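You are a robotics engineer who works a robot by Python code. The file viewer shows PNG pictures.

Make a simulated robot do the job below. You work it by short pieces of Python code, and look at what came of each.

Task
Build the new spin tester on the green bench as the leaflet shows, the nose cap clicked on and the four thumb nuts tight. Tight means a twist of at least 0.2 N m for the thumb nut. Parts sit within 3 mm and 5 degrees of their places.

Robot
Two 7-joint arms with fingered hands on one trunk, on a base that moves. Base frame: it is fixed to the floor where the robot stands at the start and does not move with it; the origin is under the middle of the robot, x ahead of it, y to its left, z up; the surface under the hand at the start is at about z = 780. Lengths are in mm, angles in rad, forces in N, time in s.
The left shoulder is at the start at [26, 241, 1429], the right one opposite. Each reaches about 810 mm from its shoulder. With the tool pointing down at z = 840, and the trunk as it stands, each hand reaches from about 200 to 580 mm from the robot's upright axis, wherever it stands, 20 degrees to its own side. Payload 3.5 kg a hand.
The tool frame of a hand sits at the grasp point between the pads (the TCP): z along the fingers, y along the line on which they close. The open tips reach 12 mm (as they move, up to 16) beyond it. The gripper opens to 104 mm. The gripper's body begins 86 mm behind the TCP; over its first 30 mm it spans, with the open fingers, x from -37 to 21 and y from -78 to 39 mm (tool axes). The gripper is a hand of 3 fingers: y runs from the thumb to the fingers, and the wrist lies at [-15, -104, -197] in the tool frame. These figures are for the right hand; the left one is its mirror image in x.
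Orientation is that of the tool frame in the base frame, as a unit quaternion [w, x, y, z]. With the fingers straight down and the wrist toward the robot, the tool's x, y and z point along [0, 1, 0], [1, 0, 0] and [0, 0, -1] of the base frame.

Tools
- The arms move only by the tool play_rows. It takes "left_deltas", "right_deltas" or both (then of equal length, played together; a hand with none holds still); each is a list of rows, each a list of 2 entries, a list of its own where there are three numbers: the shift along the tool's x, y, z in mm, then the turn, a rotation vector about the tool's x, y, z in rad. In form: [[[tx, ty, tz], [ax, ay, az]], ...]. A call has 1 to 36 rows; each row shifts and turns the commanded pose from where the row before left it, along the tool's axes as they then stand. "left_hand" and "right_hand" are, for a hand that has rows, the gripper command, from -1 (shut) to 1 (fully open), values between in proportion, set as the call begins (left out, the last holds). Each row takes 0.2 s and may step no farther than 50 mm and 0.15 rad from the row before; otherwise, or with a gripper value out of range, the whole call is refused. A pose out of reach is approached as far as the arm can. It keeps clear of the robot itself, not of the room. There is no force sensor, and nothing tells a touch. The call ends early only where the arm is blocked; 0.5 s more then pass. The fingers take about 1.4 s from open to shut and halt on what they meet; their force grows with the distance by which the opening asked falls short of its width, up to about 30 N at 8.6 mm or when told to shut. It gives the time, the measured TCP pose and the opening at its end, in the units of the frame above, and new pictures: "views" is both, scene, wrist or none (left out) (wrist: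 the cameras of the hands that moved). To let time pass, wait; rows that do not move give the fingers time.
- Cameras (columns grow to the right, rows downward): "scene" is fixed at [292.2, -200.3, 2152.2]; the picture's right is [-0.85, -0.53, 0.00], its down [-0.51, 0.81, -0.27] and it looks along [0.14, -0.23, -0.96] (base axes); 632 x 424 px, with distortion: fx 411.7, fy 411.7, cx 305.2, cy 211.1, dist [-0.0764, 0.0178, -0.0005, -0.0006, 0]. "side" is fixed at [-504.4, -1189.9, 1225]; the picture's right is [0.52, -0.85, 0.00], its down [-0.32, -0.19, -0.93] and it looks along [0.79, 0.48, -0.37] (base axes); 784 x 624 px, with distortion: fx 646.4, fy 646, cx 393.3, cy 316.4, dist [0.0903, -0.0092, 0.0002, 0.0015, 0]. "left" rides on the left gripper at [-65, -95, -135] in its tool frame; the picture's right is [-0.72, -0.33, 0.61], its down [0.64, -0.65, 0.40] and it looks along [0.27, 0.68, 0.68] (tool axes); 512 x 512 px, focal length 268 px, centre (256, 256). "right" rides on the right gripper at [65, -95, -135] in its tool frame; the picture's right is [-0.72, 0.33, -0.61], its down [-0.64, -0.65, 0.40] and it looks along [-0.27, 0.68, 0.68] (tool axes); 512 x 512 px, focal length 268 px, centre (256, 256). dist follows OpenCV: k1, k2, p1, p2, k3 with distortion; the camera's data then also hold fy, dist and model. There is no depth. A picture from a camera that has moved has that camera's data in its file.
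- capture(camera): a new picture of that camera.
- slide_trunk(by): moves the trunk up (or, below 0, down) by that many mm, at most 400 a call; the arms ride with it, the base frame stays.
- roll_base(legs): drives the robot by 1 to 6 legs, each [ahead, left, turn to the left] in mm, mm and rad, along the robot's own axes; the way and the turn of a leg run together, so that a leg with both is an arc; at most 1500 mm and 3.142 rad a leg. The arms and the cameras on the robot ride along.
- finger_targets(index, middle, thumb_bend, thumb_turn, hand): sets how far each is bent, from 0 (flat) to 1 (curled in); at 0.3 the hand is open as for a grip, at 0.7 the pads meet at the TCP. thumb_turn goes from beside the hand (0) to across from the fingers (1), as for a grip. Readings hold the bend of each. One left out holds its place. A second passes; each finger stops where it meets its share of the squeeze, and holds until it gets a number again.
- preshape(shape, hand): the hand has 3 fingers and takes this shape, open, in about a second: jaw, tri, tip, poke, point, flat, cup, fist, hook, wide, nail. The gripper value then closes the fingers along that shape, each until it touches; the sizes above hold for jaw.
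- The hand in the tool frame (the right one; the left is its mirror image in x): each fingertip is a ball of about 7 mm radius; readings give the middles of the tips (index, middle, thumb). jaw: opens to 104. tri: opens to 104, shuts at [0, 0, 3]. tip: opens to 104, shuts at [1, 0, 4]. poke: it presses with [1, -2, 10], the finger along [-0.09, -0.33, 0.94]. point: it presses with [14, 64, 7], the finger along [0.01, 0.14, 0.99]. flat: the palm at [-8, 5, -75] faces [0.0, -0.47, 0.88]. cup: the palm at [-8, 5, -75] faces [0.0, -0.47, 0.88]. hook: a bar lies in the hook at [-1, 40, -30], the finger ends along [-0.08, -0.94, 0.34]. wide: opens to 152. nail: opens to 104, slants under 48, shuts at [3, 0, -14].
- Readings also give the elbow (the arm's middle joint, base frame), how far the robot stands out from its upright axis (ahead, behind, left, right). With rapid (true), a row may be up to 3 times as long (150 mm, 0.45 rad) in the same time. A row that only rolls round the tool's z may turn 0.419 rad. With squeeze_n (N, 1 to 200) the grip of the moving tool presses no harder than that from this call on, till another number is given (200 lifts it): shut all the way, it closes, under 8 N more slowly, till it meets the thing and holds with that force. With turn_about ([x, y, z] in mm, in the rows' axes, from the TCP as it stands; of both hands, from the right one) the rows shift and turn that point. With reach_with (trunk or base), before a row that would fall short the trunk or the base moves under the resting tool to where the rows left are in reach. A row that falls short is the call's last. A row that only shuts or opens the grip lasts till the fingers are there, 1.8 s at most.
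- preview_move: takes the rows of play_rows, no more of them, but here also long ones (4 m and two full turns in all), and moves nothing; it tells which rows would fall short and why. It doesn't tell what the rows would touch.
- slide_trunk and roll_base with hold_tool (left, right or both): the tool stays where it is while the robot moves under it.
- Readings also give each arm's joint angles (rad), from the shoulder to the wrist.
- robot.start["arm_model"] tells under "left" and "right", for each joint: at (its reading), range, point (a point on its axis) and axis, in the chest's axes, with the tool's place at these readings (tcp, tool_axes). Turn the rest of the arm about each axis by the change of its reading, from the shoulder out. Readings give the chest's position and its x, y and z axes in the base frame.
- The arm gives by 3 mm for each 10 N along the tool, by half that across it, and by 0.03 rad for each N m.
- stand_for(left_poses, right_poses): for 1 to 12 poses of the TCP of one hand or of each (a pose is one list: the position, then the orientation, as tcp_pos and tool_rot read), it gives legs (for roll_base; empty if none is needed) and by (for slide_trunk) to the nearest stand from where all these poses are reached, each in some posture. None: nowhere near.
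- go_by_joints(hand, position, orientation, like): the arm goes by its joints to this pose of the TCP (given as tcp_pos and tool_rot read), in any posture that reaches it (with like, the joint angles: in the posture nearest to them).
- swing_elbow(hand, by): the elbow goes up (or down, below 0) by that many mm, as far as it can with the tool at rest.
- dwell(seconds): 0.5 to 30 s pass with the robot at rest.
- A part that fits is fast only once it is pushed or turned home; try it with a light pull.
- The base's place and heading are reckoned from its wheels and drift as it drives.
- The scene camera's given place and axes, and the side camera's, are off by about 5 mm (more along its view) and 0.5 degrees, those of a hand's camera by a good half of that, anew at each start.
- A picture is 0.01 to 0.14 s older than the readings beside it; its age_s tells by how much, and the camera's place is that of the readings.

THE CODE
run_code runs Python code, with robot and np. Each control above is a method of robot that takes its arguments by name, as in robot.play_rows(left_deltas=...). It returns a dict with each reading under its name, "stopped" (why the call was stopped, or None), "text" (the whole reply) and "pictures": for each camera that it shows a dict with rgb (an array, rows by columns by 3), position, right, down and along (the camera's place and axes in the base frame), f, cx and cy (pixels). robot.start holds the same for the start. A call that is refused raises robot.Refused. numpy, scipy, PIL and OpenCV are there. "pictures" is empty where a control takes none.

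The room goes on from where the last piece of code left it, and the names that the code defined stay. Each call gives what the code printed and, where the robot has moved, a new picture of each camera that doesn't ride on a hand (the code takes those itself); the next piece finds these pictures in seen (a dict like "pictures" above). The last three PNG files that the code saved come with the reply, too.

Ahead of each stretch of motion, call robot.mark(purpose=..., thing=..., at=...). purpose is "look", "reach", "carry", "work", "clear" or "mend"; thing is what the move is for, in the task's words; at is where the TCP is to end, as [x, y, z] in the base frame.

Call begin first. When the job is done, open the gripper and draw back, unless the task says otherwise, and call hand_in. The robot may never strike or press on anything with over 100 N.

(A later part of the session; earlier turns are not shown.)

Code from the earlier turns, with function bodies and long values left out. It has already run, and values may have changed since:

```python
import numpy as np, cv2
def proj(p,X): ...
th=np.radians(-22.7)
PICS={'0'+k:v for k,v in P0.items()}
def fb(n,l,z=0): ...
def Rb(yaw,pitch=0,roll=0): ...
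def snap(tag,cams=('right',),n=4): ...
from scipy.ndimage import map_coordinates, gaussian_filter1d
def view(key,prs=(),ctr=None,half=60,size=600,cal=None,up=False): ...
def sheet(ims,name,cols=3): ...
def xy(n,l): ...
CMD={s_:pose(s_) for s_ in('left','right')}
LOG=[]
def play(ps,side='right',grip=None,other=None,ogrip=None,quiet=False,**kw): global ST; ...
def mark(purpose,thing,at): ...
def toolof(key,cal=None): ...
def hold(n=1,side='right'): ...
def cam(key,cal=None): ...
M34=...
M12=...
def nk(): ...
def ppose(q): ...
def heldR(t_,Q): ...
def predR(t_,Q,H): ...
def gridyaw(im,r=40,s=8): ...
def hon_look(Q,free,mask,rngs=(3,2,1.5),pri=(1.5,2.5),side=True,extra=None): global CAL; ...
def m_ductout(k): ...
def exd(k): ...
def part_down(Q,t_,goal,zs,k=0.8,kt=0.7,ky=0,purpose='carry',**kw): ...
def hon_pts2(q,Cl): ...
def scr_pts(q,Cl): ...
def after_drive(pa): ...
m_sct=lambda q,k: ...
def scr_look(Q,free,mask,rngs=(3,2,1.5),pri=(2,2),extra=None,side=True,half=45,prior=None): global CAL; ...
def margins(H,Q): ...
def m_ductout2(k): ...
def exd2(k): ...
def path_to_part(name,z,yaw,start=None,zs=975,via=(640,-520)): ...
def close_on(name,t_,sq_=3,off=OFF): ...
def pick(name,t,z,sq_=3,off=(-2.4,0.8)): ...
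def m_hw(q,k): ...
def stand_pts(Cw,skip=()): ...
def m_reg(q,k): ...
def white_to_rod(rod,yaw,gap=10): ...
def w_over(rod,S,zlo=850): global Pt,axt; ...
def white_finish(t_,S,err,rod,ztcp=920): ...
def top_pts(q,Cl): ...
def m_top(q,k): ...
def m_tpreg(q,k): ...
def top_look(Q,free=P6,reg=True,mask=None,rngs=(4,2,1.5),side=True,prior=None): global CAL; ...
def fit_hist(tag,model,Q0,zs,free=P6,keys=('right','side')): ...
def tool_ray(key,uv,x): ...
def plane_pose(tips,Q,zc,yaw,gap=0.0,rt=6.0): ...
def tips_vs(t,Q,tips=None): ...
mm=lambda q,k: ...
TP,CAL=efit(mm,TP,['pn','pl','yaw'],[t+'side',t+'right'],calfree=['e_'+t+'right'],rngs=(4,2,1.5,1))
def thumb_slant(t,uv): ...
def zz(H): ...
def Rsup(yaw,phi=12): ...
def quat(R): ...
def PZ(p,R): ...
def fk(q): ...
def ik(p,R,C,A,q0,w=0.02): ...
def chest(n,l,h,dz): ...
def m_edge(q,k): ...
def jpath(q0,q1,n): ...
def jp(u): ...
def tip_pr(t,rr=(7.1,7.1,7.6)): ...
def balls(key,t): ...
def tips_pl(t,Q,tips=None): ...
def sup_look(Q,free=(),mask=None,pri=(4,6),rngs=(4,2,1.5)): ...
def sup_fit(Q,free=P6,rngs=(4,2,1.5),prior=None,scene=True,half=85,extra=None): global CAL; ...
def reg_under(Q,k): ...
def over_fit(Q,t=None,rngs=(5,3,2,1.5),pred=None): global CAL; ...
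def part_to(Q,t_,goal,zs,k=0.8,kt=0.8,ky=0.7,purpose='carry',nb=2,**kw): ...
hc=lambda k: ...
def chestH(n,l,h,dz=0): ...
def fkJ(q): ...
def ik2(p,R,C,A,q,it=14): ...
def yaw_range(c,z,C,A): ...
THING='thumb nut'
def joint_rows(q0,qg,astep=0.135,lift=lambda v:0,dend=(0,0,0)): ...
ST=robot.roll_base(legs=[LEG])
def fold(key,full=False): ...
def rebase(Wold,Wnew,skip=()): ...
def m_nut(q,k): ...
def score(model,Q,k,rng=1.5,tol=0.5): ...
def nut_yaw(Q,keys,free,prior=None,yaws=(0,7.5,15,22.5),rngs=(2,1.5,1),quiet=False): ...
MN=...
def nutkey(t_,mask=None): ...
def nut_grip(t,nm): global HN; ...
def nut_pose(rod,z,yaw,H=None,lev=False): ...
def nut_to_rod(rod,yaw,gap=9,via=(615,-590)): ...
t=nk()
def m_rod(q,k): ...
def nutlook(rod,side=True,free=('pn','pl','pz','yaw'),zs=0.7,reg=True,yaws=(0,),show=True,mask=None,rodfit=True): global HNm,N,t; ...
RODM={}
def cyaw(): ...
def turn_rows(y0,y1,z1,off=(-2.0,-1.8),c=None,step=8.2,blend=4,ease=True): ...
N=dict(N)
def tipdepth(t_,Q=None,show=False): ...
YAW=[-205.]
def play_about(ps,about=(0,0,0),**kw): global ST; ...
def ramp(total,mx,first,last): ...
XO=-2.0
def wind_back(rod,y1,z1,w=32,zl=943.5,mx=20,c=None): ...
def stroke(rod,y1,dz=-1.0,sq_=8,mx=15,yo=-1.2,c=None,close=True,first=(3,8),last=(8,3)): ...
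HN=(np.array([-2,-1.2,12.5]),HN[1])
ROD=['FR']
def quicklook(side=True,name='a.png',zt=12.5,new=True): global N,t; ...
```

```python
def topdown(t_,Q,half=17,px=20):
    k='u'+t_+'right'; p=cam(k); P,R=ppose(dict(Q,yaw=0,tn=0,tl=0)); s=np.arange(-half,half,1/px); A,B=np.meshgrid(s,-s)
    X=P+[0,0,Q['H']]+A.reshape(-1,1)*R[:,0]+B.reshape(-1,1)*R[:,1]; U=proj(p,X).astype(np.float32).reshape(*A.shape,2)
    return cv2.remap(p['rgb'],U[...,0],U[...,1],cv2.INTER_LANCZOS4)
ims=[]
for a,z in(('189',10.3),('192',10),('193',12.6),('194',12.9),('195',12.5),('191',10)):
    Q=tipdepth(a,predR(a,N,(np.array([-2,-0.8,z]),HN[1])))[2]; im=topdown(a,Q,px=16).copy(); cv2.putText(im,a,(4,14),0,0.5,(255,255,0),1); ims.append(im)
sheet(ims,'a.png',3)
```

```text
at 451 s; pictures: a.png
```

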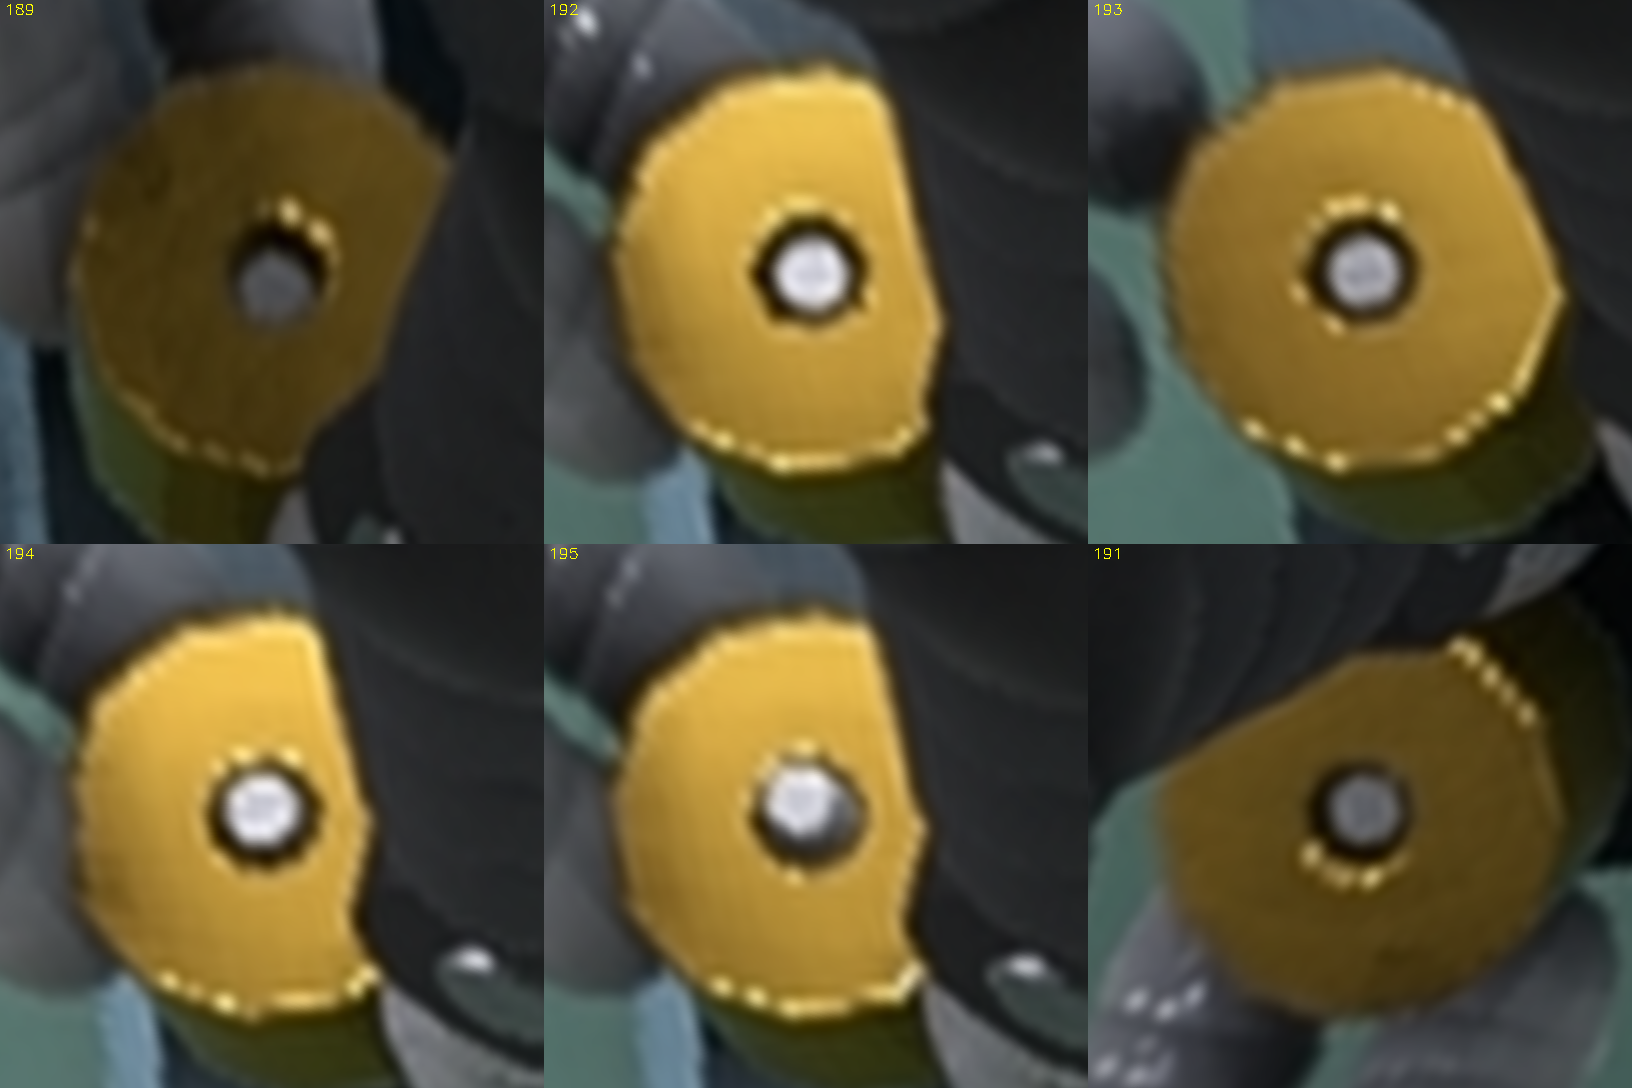

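```python
def facet(t_,Q,a0=None):
    """phase of the 12-gon (deg, bench frame, vertex) from the top face outline"""
    k='u'+t_+'right'; p=cam(k); P,R=ppose(dict(Q,yaw=0,tn=0,tl=0)); top=P+[0,0,Q['H']]
    an=np.radians(np.arange(0,360,1.5)); rs=np.arange(10.5,15.01,0.05); D=np.cos(an)[:,None]*R[:,0]+np.sin(an)[:,None]*R[:,1]
    U=proj(p,(top+D[:,None]*rs[None,:,None]).reshape(-1,3)).astype(np.float32).reshape(len(an),len(rs),2)
    im=cv2.remap(p['rgb'].astype(np.float32),U[...,0],U[...,1],cv2.INTER_CUBIC); y=im[...,0]-0.75*im[...,2]
    g=-gaussian_filter1d(y,5,axis=1,order=1); j=g[:,8:-8].argmax(1)+8; r=rs[j]; s=g[np.arange(len(j)),j]
    uv=U[np.arange(len(j)),j]; ok=(s>0.25)&~MN[uv[:,1].astype(int),uv[:,0].astype(int)]&(abs(r-12.6)<1.2)
    cd=np.arctan2(*((p['position']-top)@R[:,1::-1])); near=np.cos(an-cd)>0.15; out=[]
    for ph in np.arange(0,30,0.5):
        m=12.46/np.cos((an-np.radians(ph))%(np.pi/6)-np.pi/12); A=np.c_[np.ones_like(an),np.cos(an),np.sin(an),near,np.cos(2*an),np.sin(2*an)][ok]; e=(r-m)[ok]; w=np.ones(ok.sum())
        for _ in range(4):
            x=np.linalg.lstsq(A*w[:,None],e*w,rcond=None)[0]; res=e-A@x; w=1/np.sqrt(1+(res/0.15)**2)
        out.append((np.mean(np.log1p((res/0.15)**2)),ph))
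    out=np.array(out); return out[out[:,0].argmin(),1],round(out[:,0].min(),2),round(out[:,0].max(),2),ok.sum()
for a,z in(('188',12),('189',10.3),('190',10),('191',10),('192',10),('193',12.6),('194',12.9),('195',12.5)):
    Q=tipdepth(a,predR(a,N,(np.array([-2,-0.8,z]),HN[1])))[2]; f=facet(a,Q); T,R=toolof(a+'right'); y=np.degrees(np.arctan2(R[1,1],R[0,1])-th); print(a,f,'in hand',round((f[0]-y)%30,1))
def quicklook(side=True,name='a.png',zt=12.5,new=True,show=True):
    global t,N
    if new: t=nk(); snap(t,('right','side') if side else ('right',),4); PICS[t+'right']['mask']=M34|M12
    CAL.setdefault('e_'+t+'right',np.zeros(6))
    Q=predR(t,N,(np.array([-2,-0.8,zt]),HN[1])); h,d,Q=tipdepth(t,Q); T,R=toolof(t+'right'); y=np.degrees(np.arctan2(R[1,1],R[0,1])-th); f=facet(t,Q)
    print(t,'tip over nut',h,d,'facet',f,'in hand',round((f[0]-y)%30,1),'hand yaw',round(y,1),'nut in tool',heldR(t,Q)[0])
    k='u'+t+'right'; ims=[view(k,(),ctr=(242,312),half=45,size=600),cv2.resize(topdown(t,Q),(600,600))]
    if side: ims.append(view(t+'side',(),ctr=tuple(proj(cam(t+'side'),fb(*RODM[ROD[0]],926))[0]),half=25,size=600))
    if show: sheet(ims,name,3)
    return Q
wind_back('FR',165,934.8)
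stroke('FR',60,dz=-0.6)
Q=quicklook()
```

```text
188 (np.float64(29.5), np.float64(0.61), np.float64(1.04), np.int64(151)) in hand 29.1
189 (np.float64(29.0), np.float64(0.58), np.float64(1.22), np.int64(156)) in hand 28.6
190 (np.float64(25.0), np.float64(1.05), np.float64(1.31), np.int64(159)) in hand 5.3
191 (np.float64(29.5), np.float64(0.86), np.float64(1.12), np.int64(162)) in hand 9.6
192 (np.float64(25.0), np.float64(0.4), np.float64(1.02), np.int64(154)) in hand 20.6
193 (np.float64(22.0), np.float64(0.57), np.float64(1.13), np.int64(161)) in hand 7.4
194 (np.float64(25.0), np.float64(0.8), np.float64(1.27), np.int64(153)) in hand 20.4
195 (np.float64(26.0), np.float64(0.55), np.float64(1.07), np.int64(157)) in hand 21.5
right t=457.2 at [ 702.6  -797.54  932.  ] yaw 164.7 meas-cmd [-0.33 -3.91 -2.8 ] rot [-4.14 -1.7  -6.08] w=31.4 q=[-0.552, 0.988, 0.494, 0.979, 1.445, -1.791, -2.82] chest z 1387.1 stopped=None
458.4 [[6.3, 16.2, 4.0], [-10.5, 14.9, 3.5], [0.8, -18.6, 3.6]]
right t=460.9 at [ 700.62 -791.76  930.7 ] yaw 59.4 meas-cmd [-1.7 -2.1 -3.5] rot [ -3.86   2.25 -11.08] w=16.1 q=[-0.766, 0.443, 1.094, 1.401, 1.538, -1.218, -1.374] chest z 1387.0 stopped=None
[[5.8, 15.4, 4.0], [-11.3, 13.7, 3.9], [0.8, -19.1, 2.9]]
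196 tip over nut -0.35 0.34 facet (np.float64(15.5), np.float64(0.93), np.float64(1.29), np.int64(158)) in hand 15.8 hand yaw 59.7 nut in tool [-2.05 -0.58 12.5 ]
at 461 s; pictures: scene, side, a.png
```

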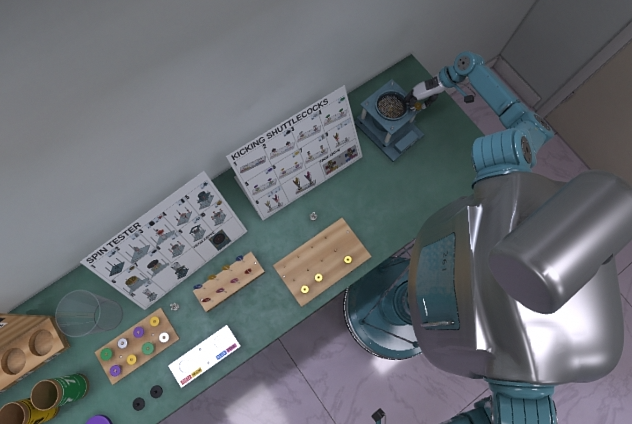

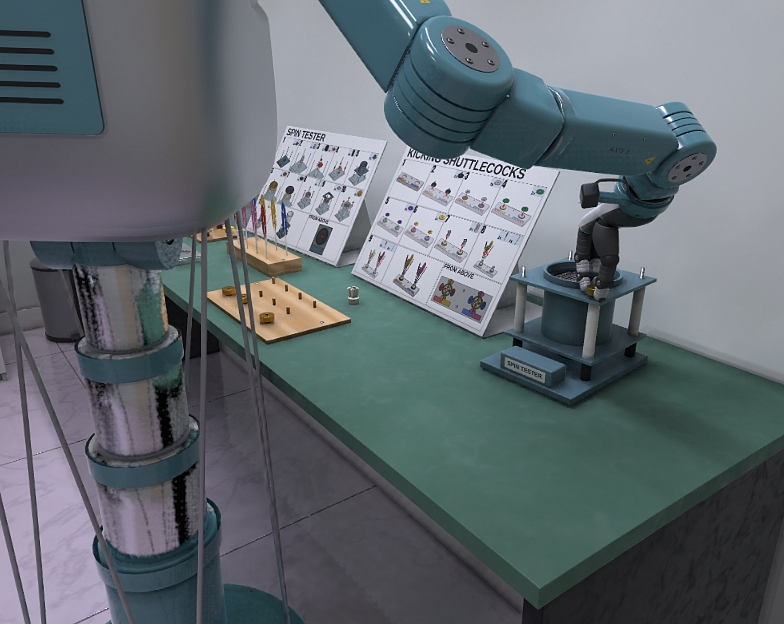

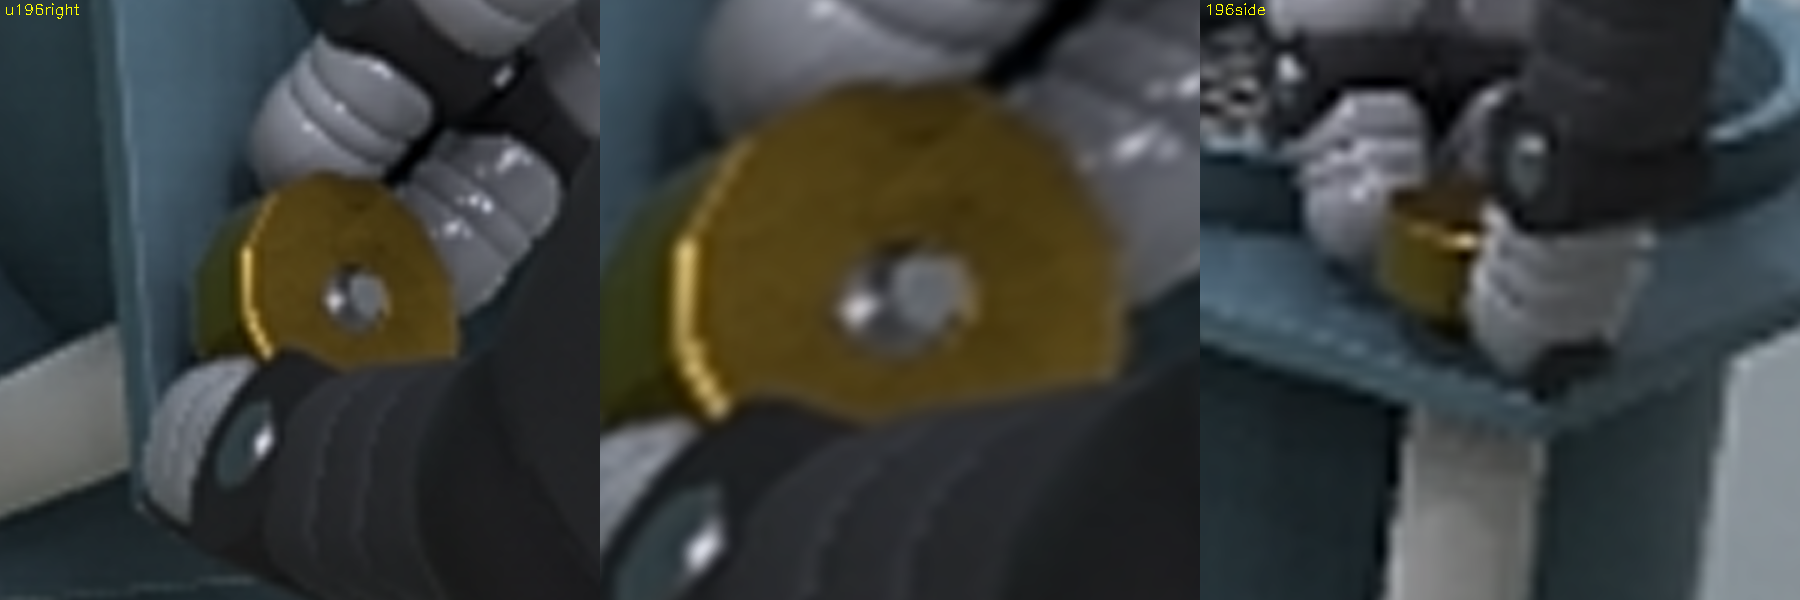

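```python
stroke('FR',-75,dz=-0.2,close=False)
Q=quicklook()
```

```text
right t=463.8 at [ 704.54 -793.37  931.4 ] yaw -75.8 meas-cmd [-1.15 -1.03 -2.6 ] rot [ -5.73   4.39 -13.78] w=17.7 q=[-0.07, 0.005, 1.185, 1.861, -0.466, -1.491, 1.009] chest z 1387.1 stopped=None
[[5.8, 15.4, 4.0], [-10.3, 15.0, 3.5], [1.1, -17.0, 3.8]]
197 tip over nut 0.4 0.84 facet (np.float64(4.5), np.float64(1.21), np.float64(1.58), np.int64(159)) in hand 19.9 hand yaw -75.4 nut in tool [-1.84  0.4  12.5 ]
at 464 s; pictures: scene, side, a.png
```

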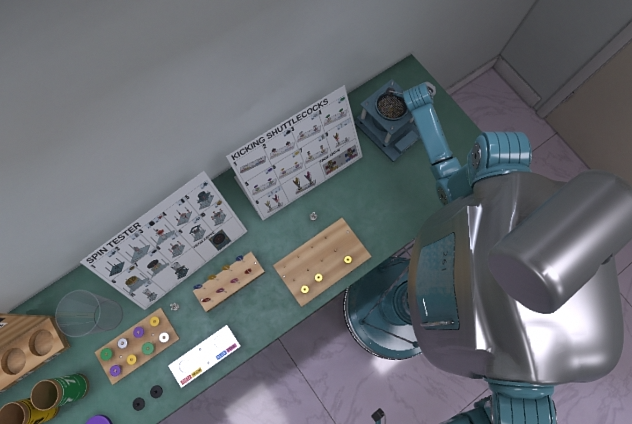

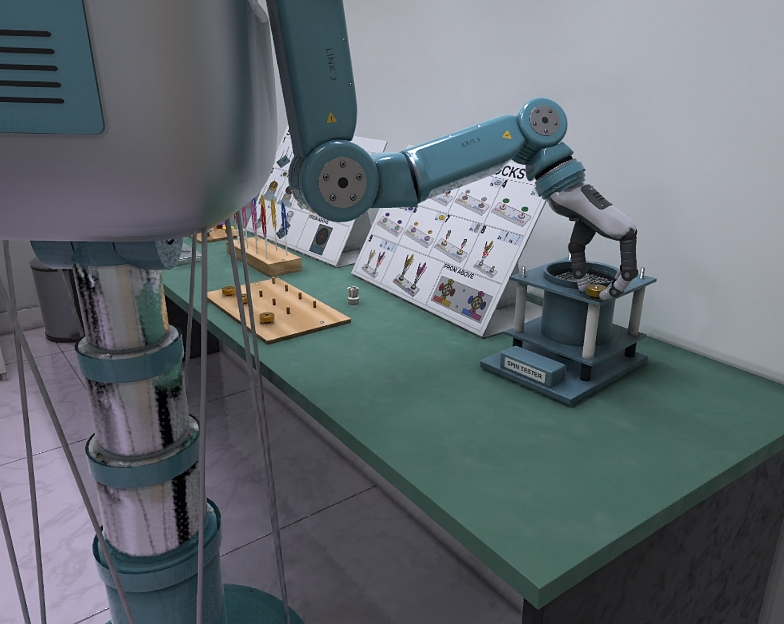

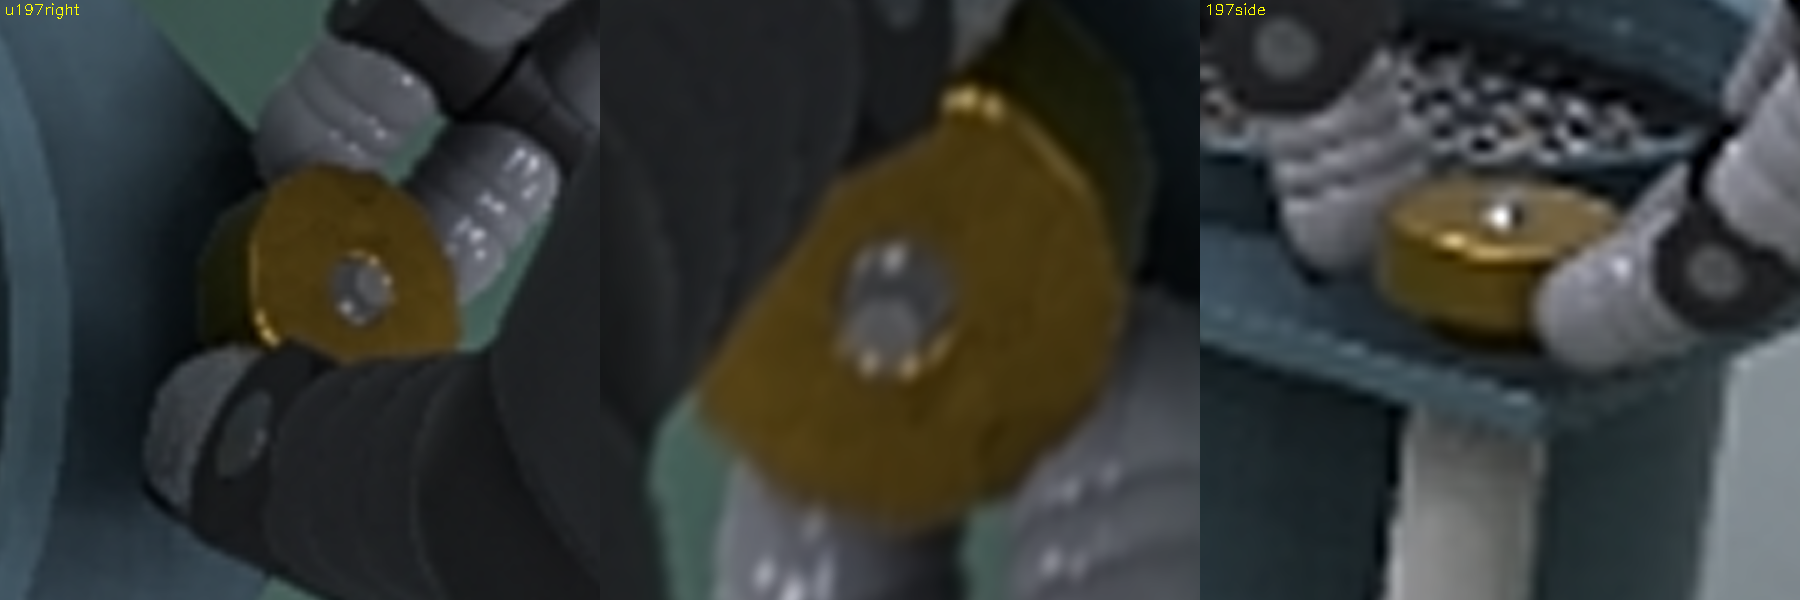

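```python
stroke('FR',-205,dz=-0.2,close=False)
Q=quicklook()
```

```text
right t=466.5 at [ 701.66 -795.55  930.2 ] yaw 154.5 meas-cmd [ 0.14 -2.54 -3.6 ] rot [-6.93  7.21 -8.09] w=17.7 q=[0.737, 0.688, 2.059, 0.948, -1.307, -1.881, 2.601] chest z 1386.6 stopped=None
[[7.4, 14.9, 3.5], [-10.7, 13.7, 4.4], [1.1, -17.0, 3.8]]
198 tip over nut 2.35 0.33 facet (np.float64(26.5), np.float64(0.61), np.float64(1.18), np.int64(159)) in hand 21.6 hand yaw 154.9 nut in tool [-1.91 -0.98 12.5 ]
at 467 s; pictures: scene, side, a.png
```

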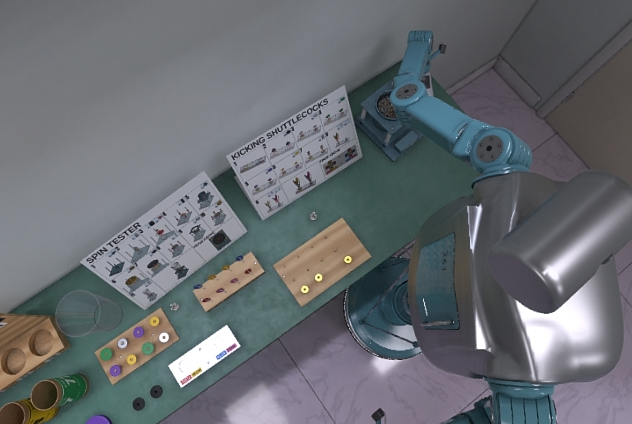

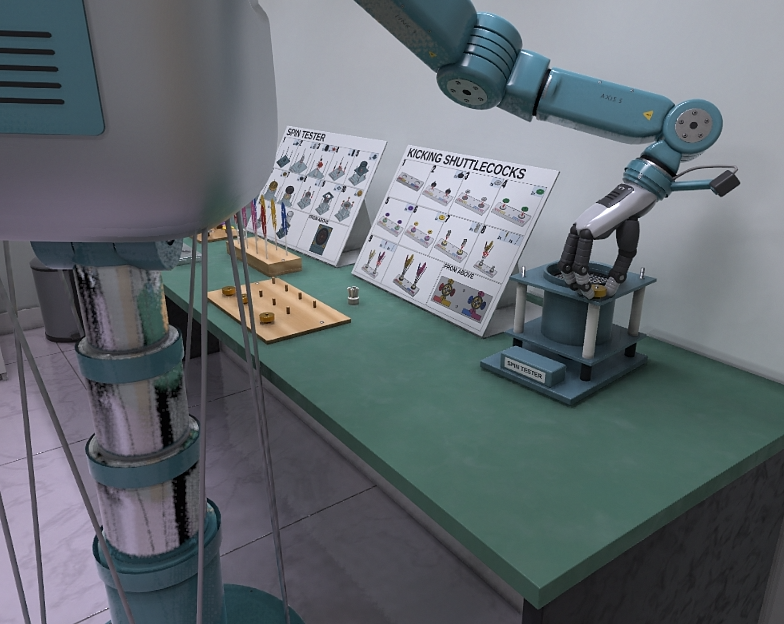

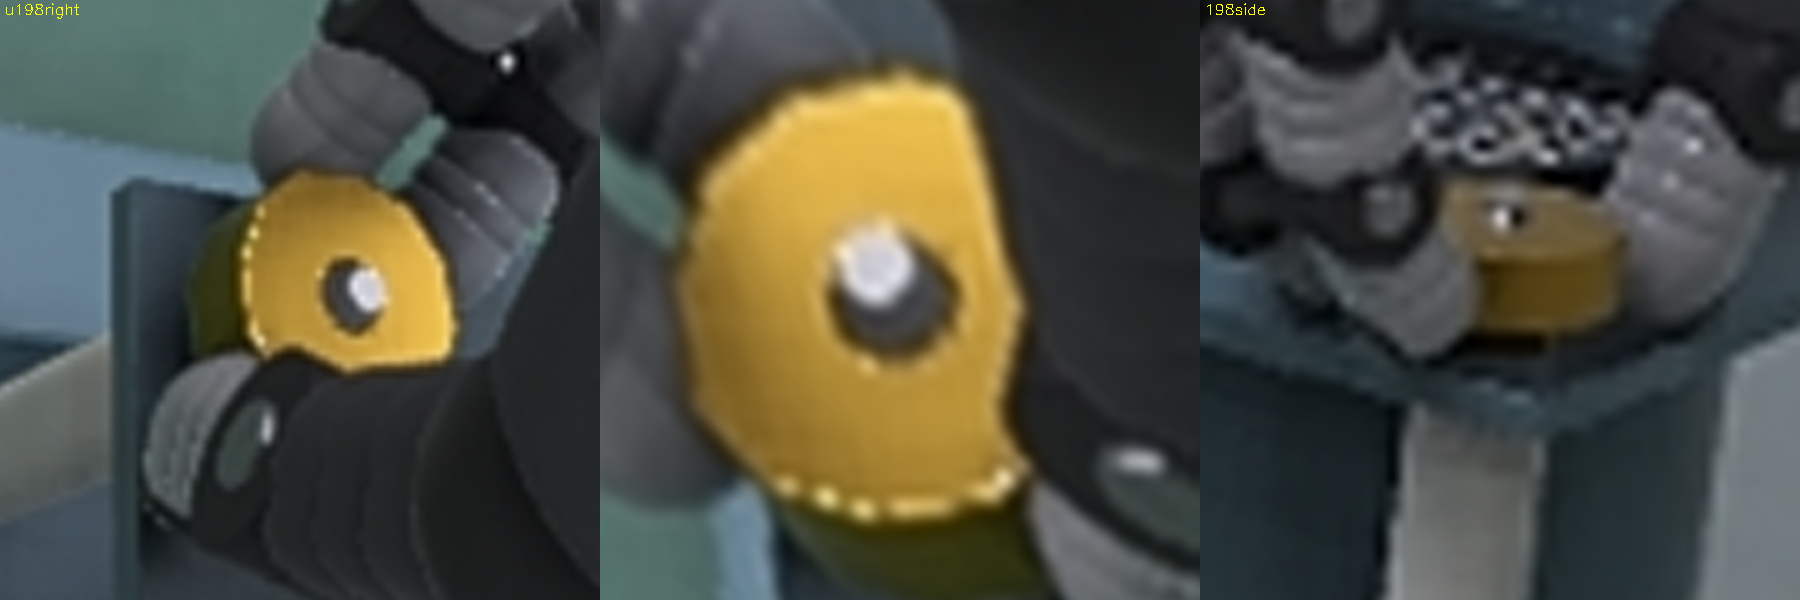

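```python
wind_back('FR',165,934.2)
stroke('FR',60,dz=-0.3,sq_=12)
Q=quicklook()
```

```text
right t=472.7 at [ 701.84 -794.93  930.1 ] yaw 164.7 meas-cmd [-1.1 -1.3 -4.1] rot [-4.33  1.13 -6.08] w=31.4 q=[-0.557, 0.997, 0.473, 0.984, 1.466, -1.778, -2.813] chest z 1388.0 stopped=None
474.1 [[5.8, 13.8, 3.8], [-12.1, 14.0, 4.0], [0.2, -19.2, 2.9]]
right t=476.6 at [ 699.85 -793.81  930.4 ] yaw 59.4 meas-cmd [-2.47 -4.15 -3.5 ] rot [ -6.11  -1.61 -11.08] w=13.6 q=[-0.806, 0.463, 1.056, 1.403, 1.585, -1.169, -1.372] chest z 1386.9 stopped=None
[[5.9, 9.6, 3.1], [-10.5, 11.5, 2.9], [-0.7, -15.4, 1.5]]
199 tip over nut -2.3 0.78 facet (np.float64(5.0), np.float64(0.91), np.float64(1.34), np.int64(95)) in hand 5.3 hand yaw 59.7 nut in tool [-1.55 -0.86 12.5 ]
at 477 s; pictures: scene, side, a.png
```

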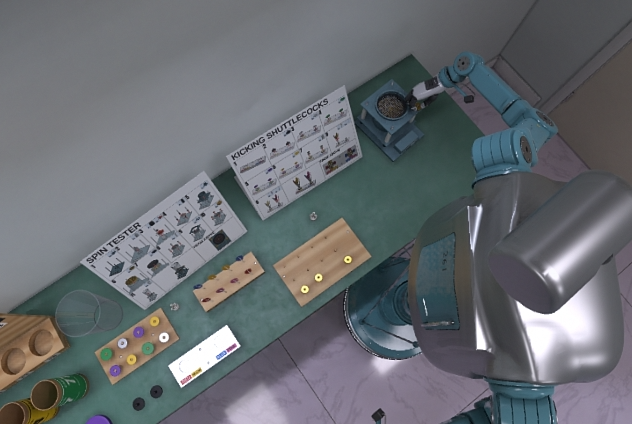

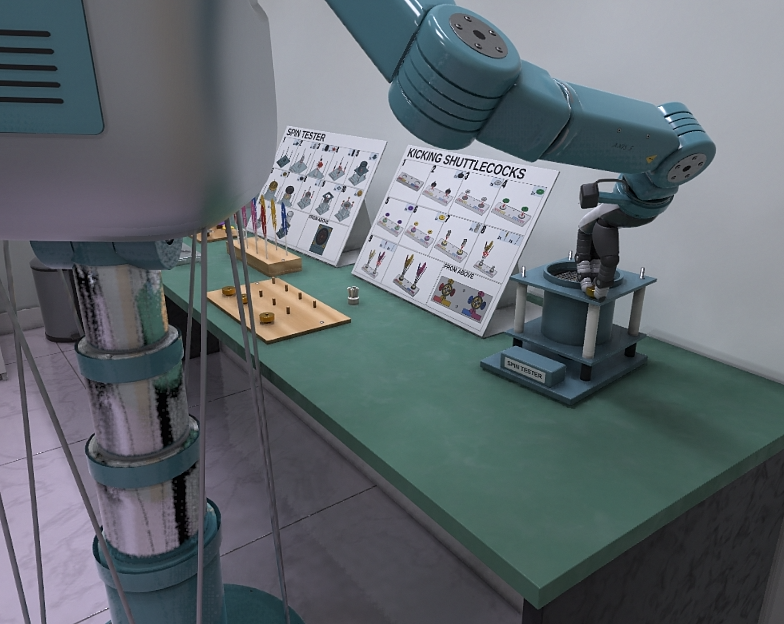

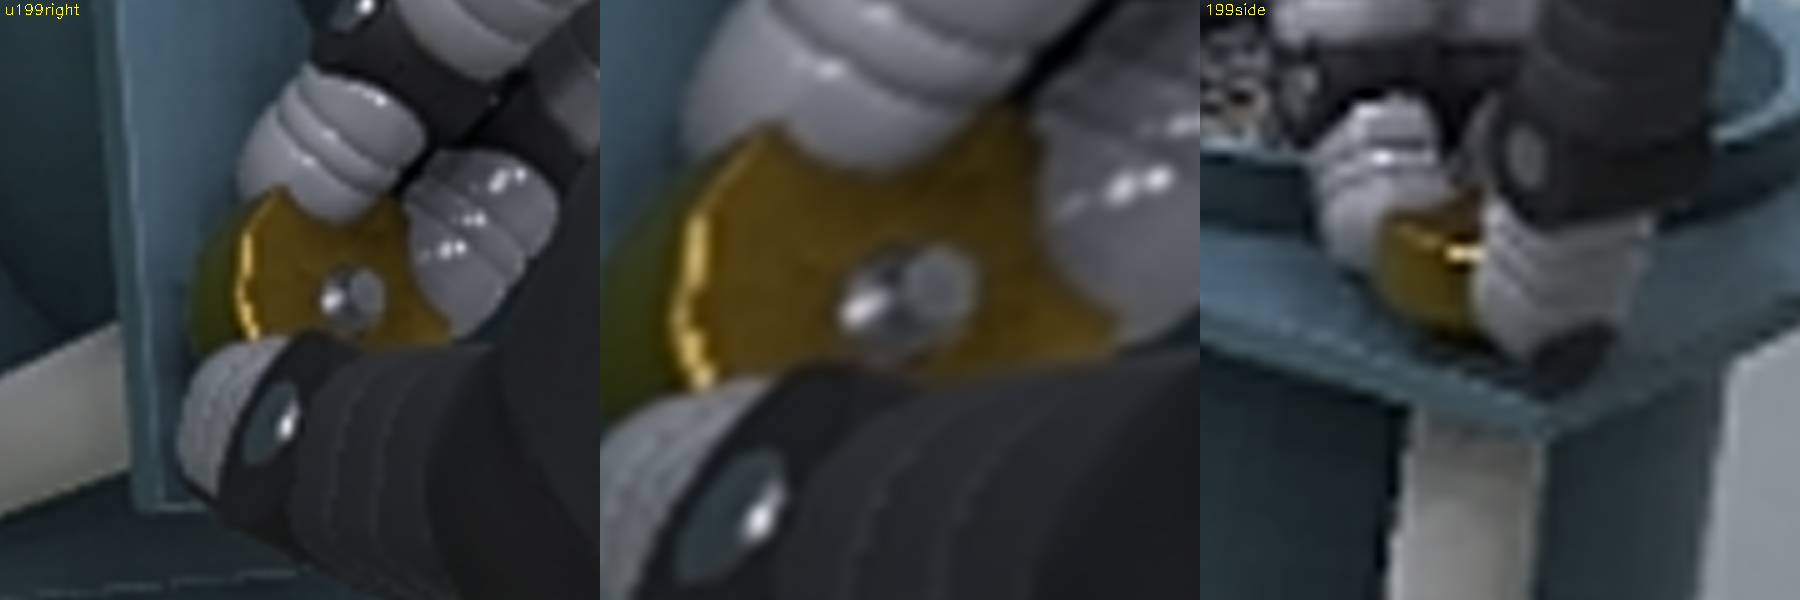

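```python
print({k:v for k,v in ST.items() if k.startswith('right') and k not in('right_joint angles',)})
t0=t; Q=quicklook()
a=PICS['196side']['rgb'].astype(float); b=PICS[t+'side']['rgb'].astype(float); c=PICS['186side']['rgb'].astype(float)
box=(470,240,670,420)
def crop(x): return cv2.resize(x[box[1]:box[3],box[0]:box[2]],None,fx=4,fy=4,interpolation=cv2.INTER_CUBIC)
sheet([crop(np.clip(128+3*(b-c*b.mean()/c.mean()),0,255).astype(np.uint8)),crop(b.astype(np.uint8))],'b.png',2)
for l in LOG[-8:]: print(l[2]['clock'],l[2].get('right_finger bends',[v for k,v in l[2].items() if 'bend' in k and 'right' in k]))
```

```text
{'right_tcp_pos': [339.3, -1002.4, 930.4], 'right_tool_rot': [0.001, 0.449, 0.894, -0.003], 'right_width': 13.6, 'right_shape': 'wide', 'right_bend': [0.69, 0.68, 0.64, 1.0], 'right_fingertips': [[5.9, 9.6, 3.1], [-10.5, 11.5, 2.9], [-0.7, -15.4, 1.5]], 'right_elbow': [47.5, -915.8, 1203.7], "right joints allow a turn about the tool's z of": [5.236, -2.269]}
200 tip over nut -2.35 0.79 facet (np.float64(5.5), np.float64(1.01), np.float64(1.42), np.int64(93)) in hand 5.8 hand yaw 59.7 nut in tool [-1.56 -0.86 12.5 ]
457.2 [[0.58, 0.58, 0.58, 1.0]]
458.4 [[0.63, 0.63, 0.62, 1.0]]
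460.9 [[0.64, 0.64, 0.63, 1.0]]
463.8 [[0.64, 0.64, 0.63, 1.0]]
466.5 [[0.65, 0.64, 0.62, 1.0]]
472.7 [[0.58, 0.58, 0.58, 1.0]]
474.1 [[0.65, 0.65, 0.62, 1.0]]
476.6 [[0.69, 0.68, 0.64, 1.0]]
at 477 s; pictures: a.png, b.png
```

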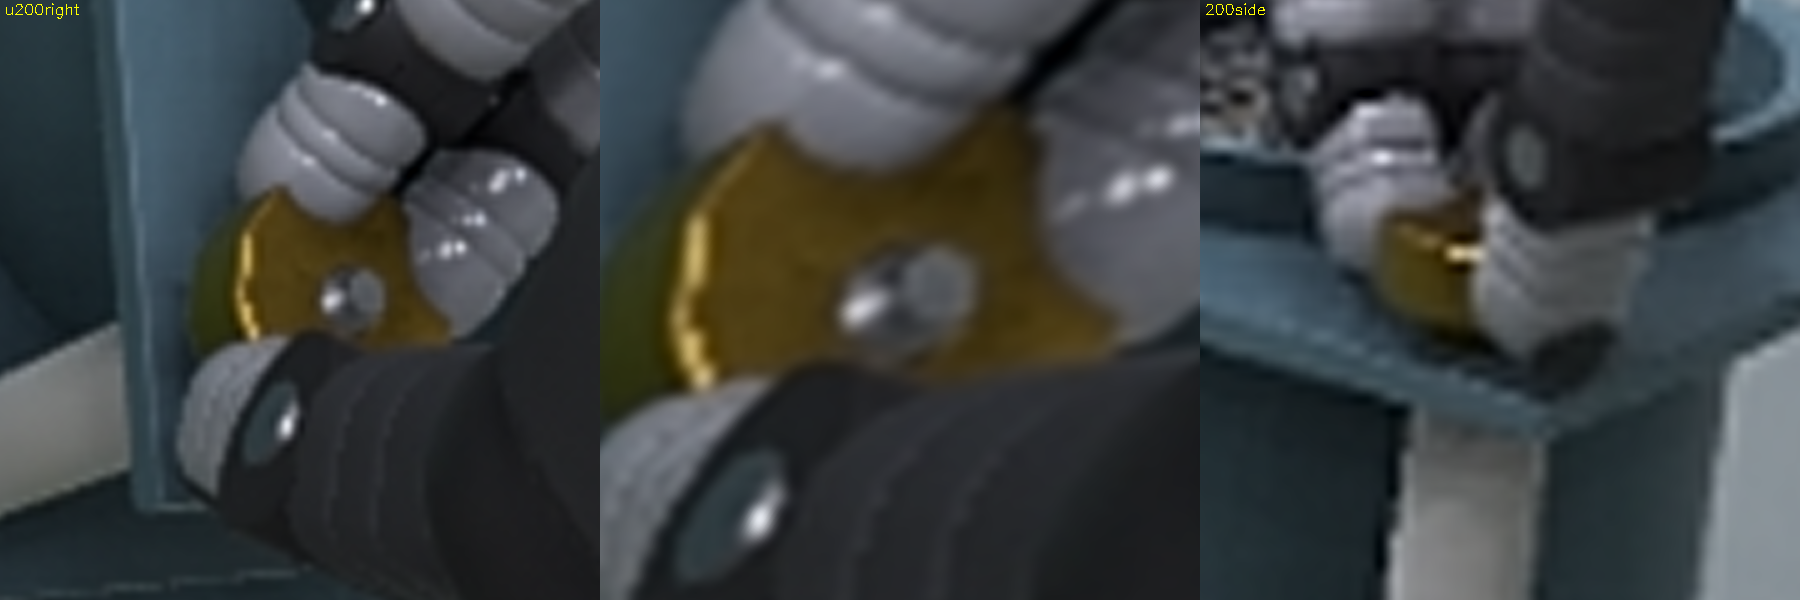

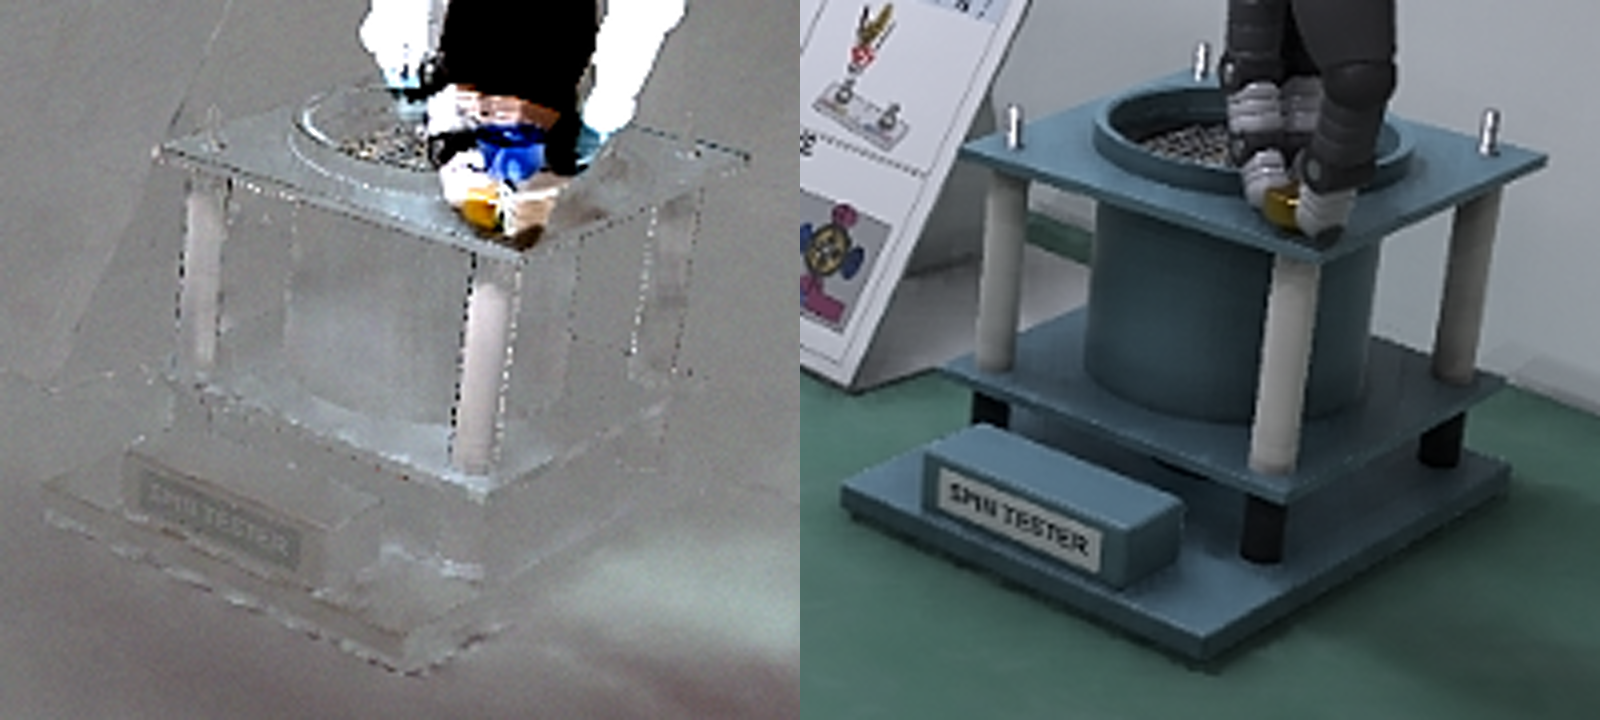

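```python
stroke('FR',15,dz=0,close=False,sq_=12,mx=8,first=(3,),last=(3,))
Q=quicklook()
```

```text
right t=478.5 at [ 703.74 -791.97  930.8 ] yaw 14.6 meas-cmd [-0.35 -2.51 -3.1 ] rot [ 0.    0.   -7.22] w=11.9 q=[-0.777, 0.211, 1.07, 1.749, 1.018, -0.866, -0.398] chest z 1386.9 stopped=None
[[6.4, 7.9, 3.4], [-11.3, 9.8, 3.1], [-1.7, -15.9, 2.9]]
201 tip over nut -1.2 0.77 facet (np.float64(28.0), np.float64(1.24), np.float64(1.52), np.int64(92)) in hand 13.1 hand yaw 14.9 nut in tool [-2.28 -2.17 12.5 ]
at 479 s; pictures: scene, side, a.png
```

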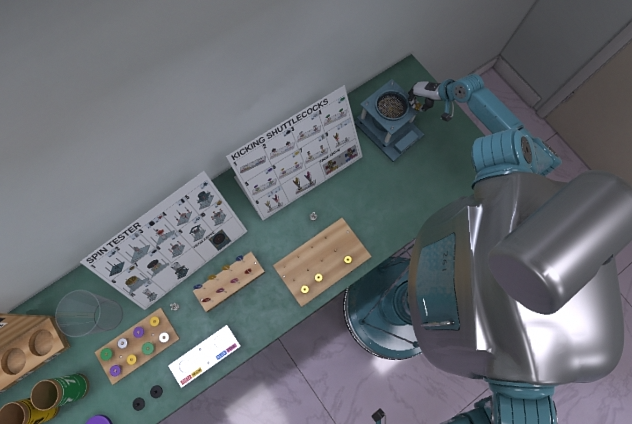

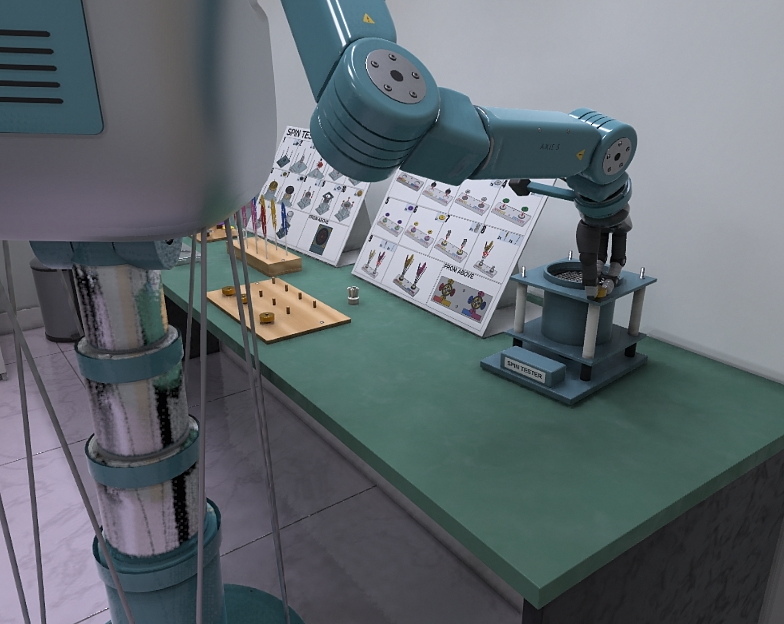

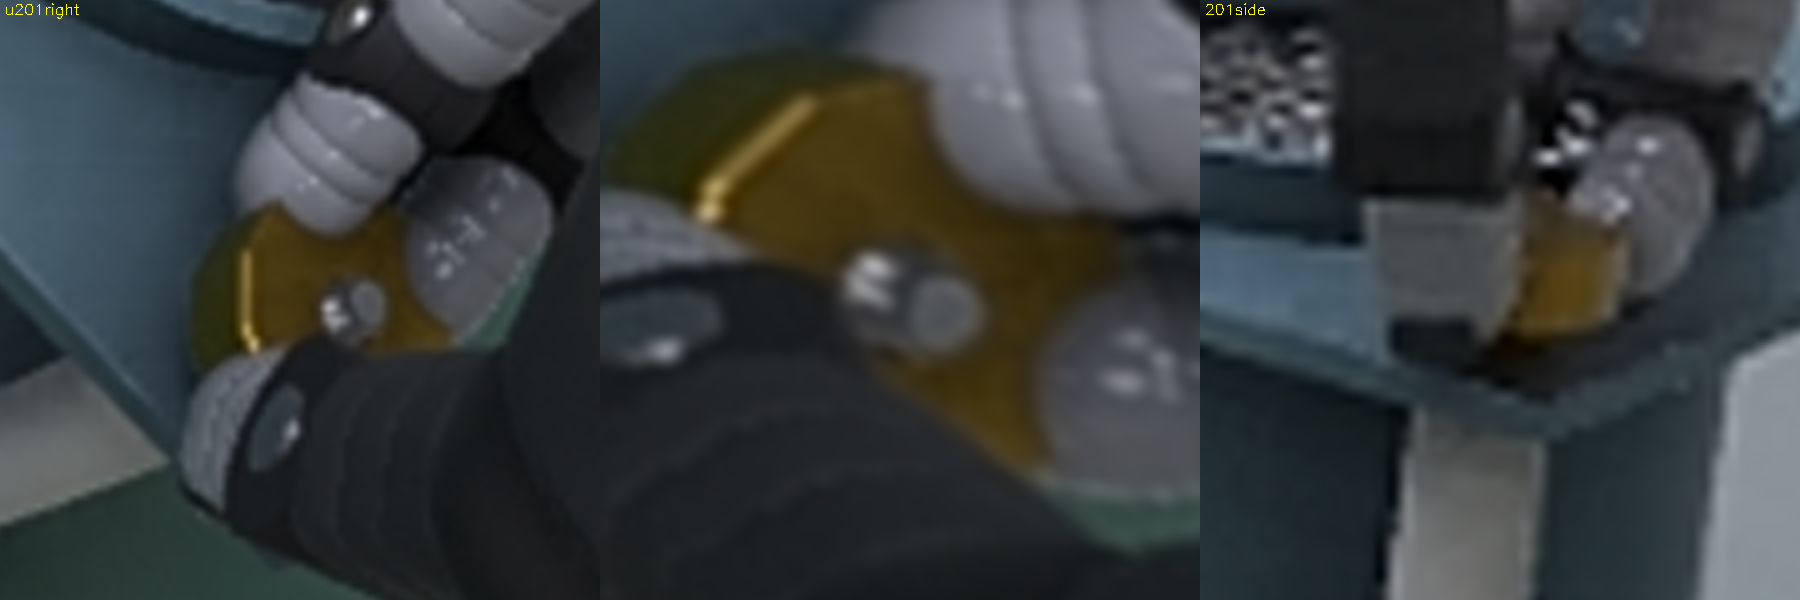

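```python
stroke('FR',3,dz=0,close=False,sq_=12,mx=6,first=(3,),last=(3,))
Q=quicklook()
```

```text
right t=479.5 at [ 703.54 -792.27  931.  ] yaw 2.5 meas-cmd [-1.   -2.63 -2.9 ] rot [-1.69  1.06 -8.79] w=11.9 q=[-0.7, 0.136, 1.094, 1.826, 0.768, -0.908, -0.129] chest z 1386.9 stopped=None
[[6.1, 9.2, 3.3], [-10.2, 11.2, 3.2], [-1.6, -14.8, 2.0]]
202 tip over nut -1.3 0.3 facet (np.float64(19.0), np.float64(0.94), np.float64(1.36), np.int64(90)) in hand 16.2 hand yaw 2.8 nut in tool [-2.1  -1.27 12.5 ]
at 480 s; pictures: scene, side, a.png
```

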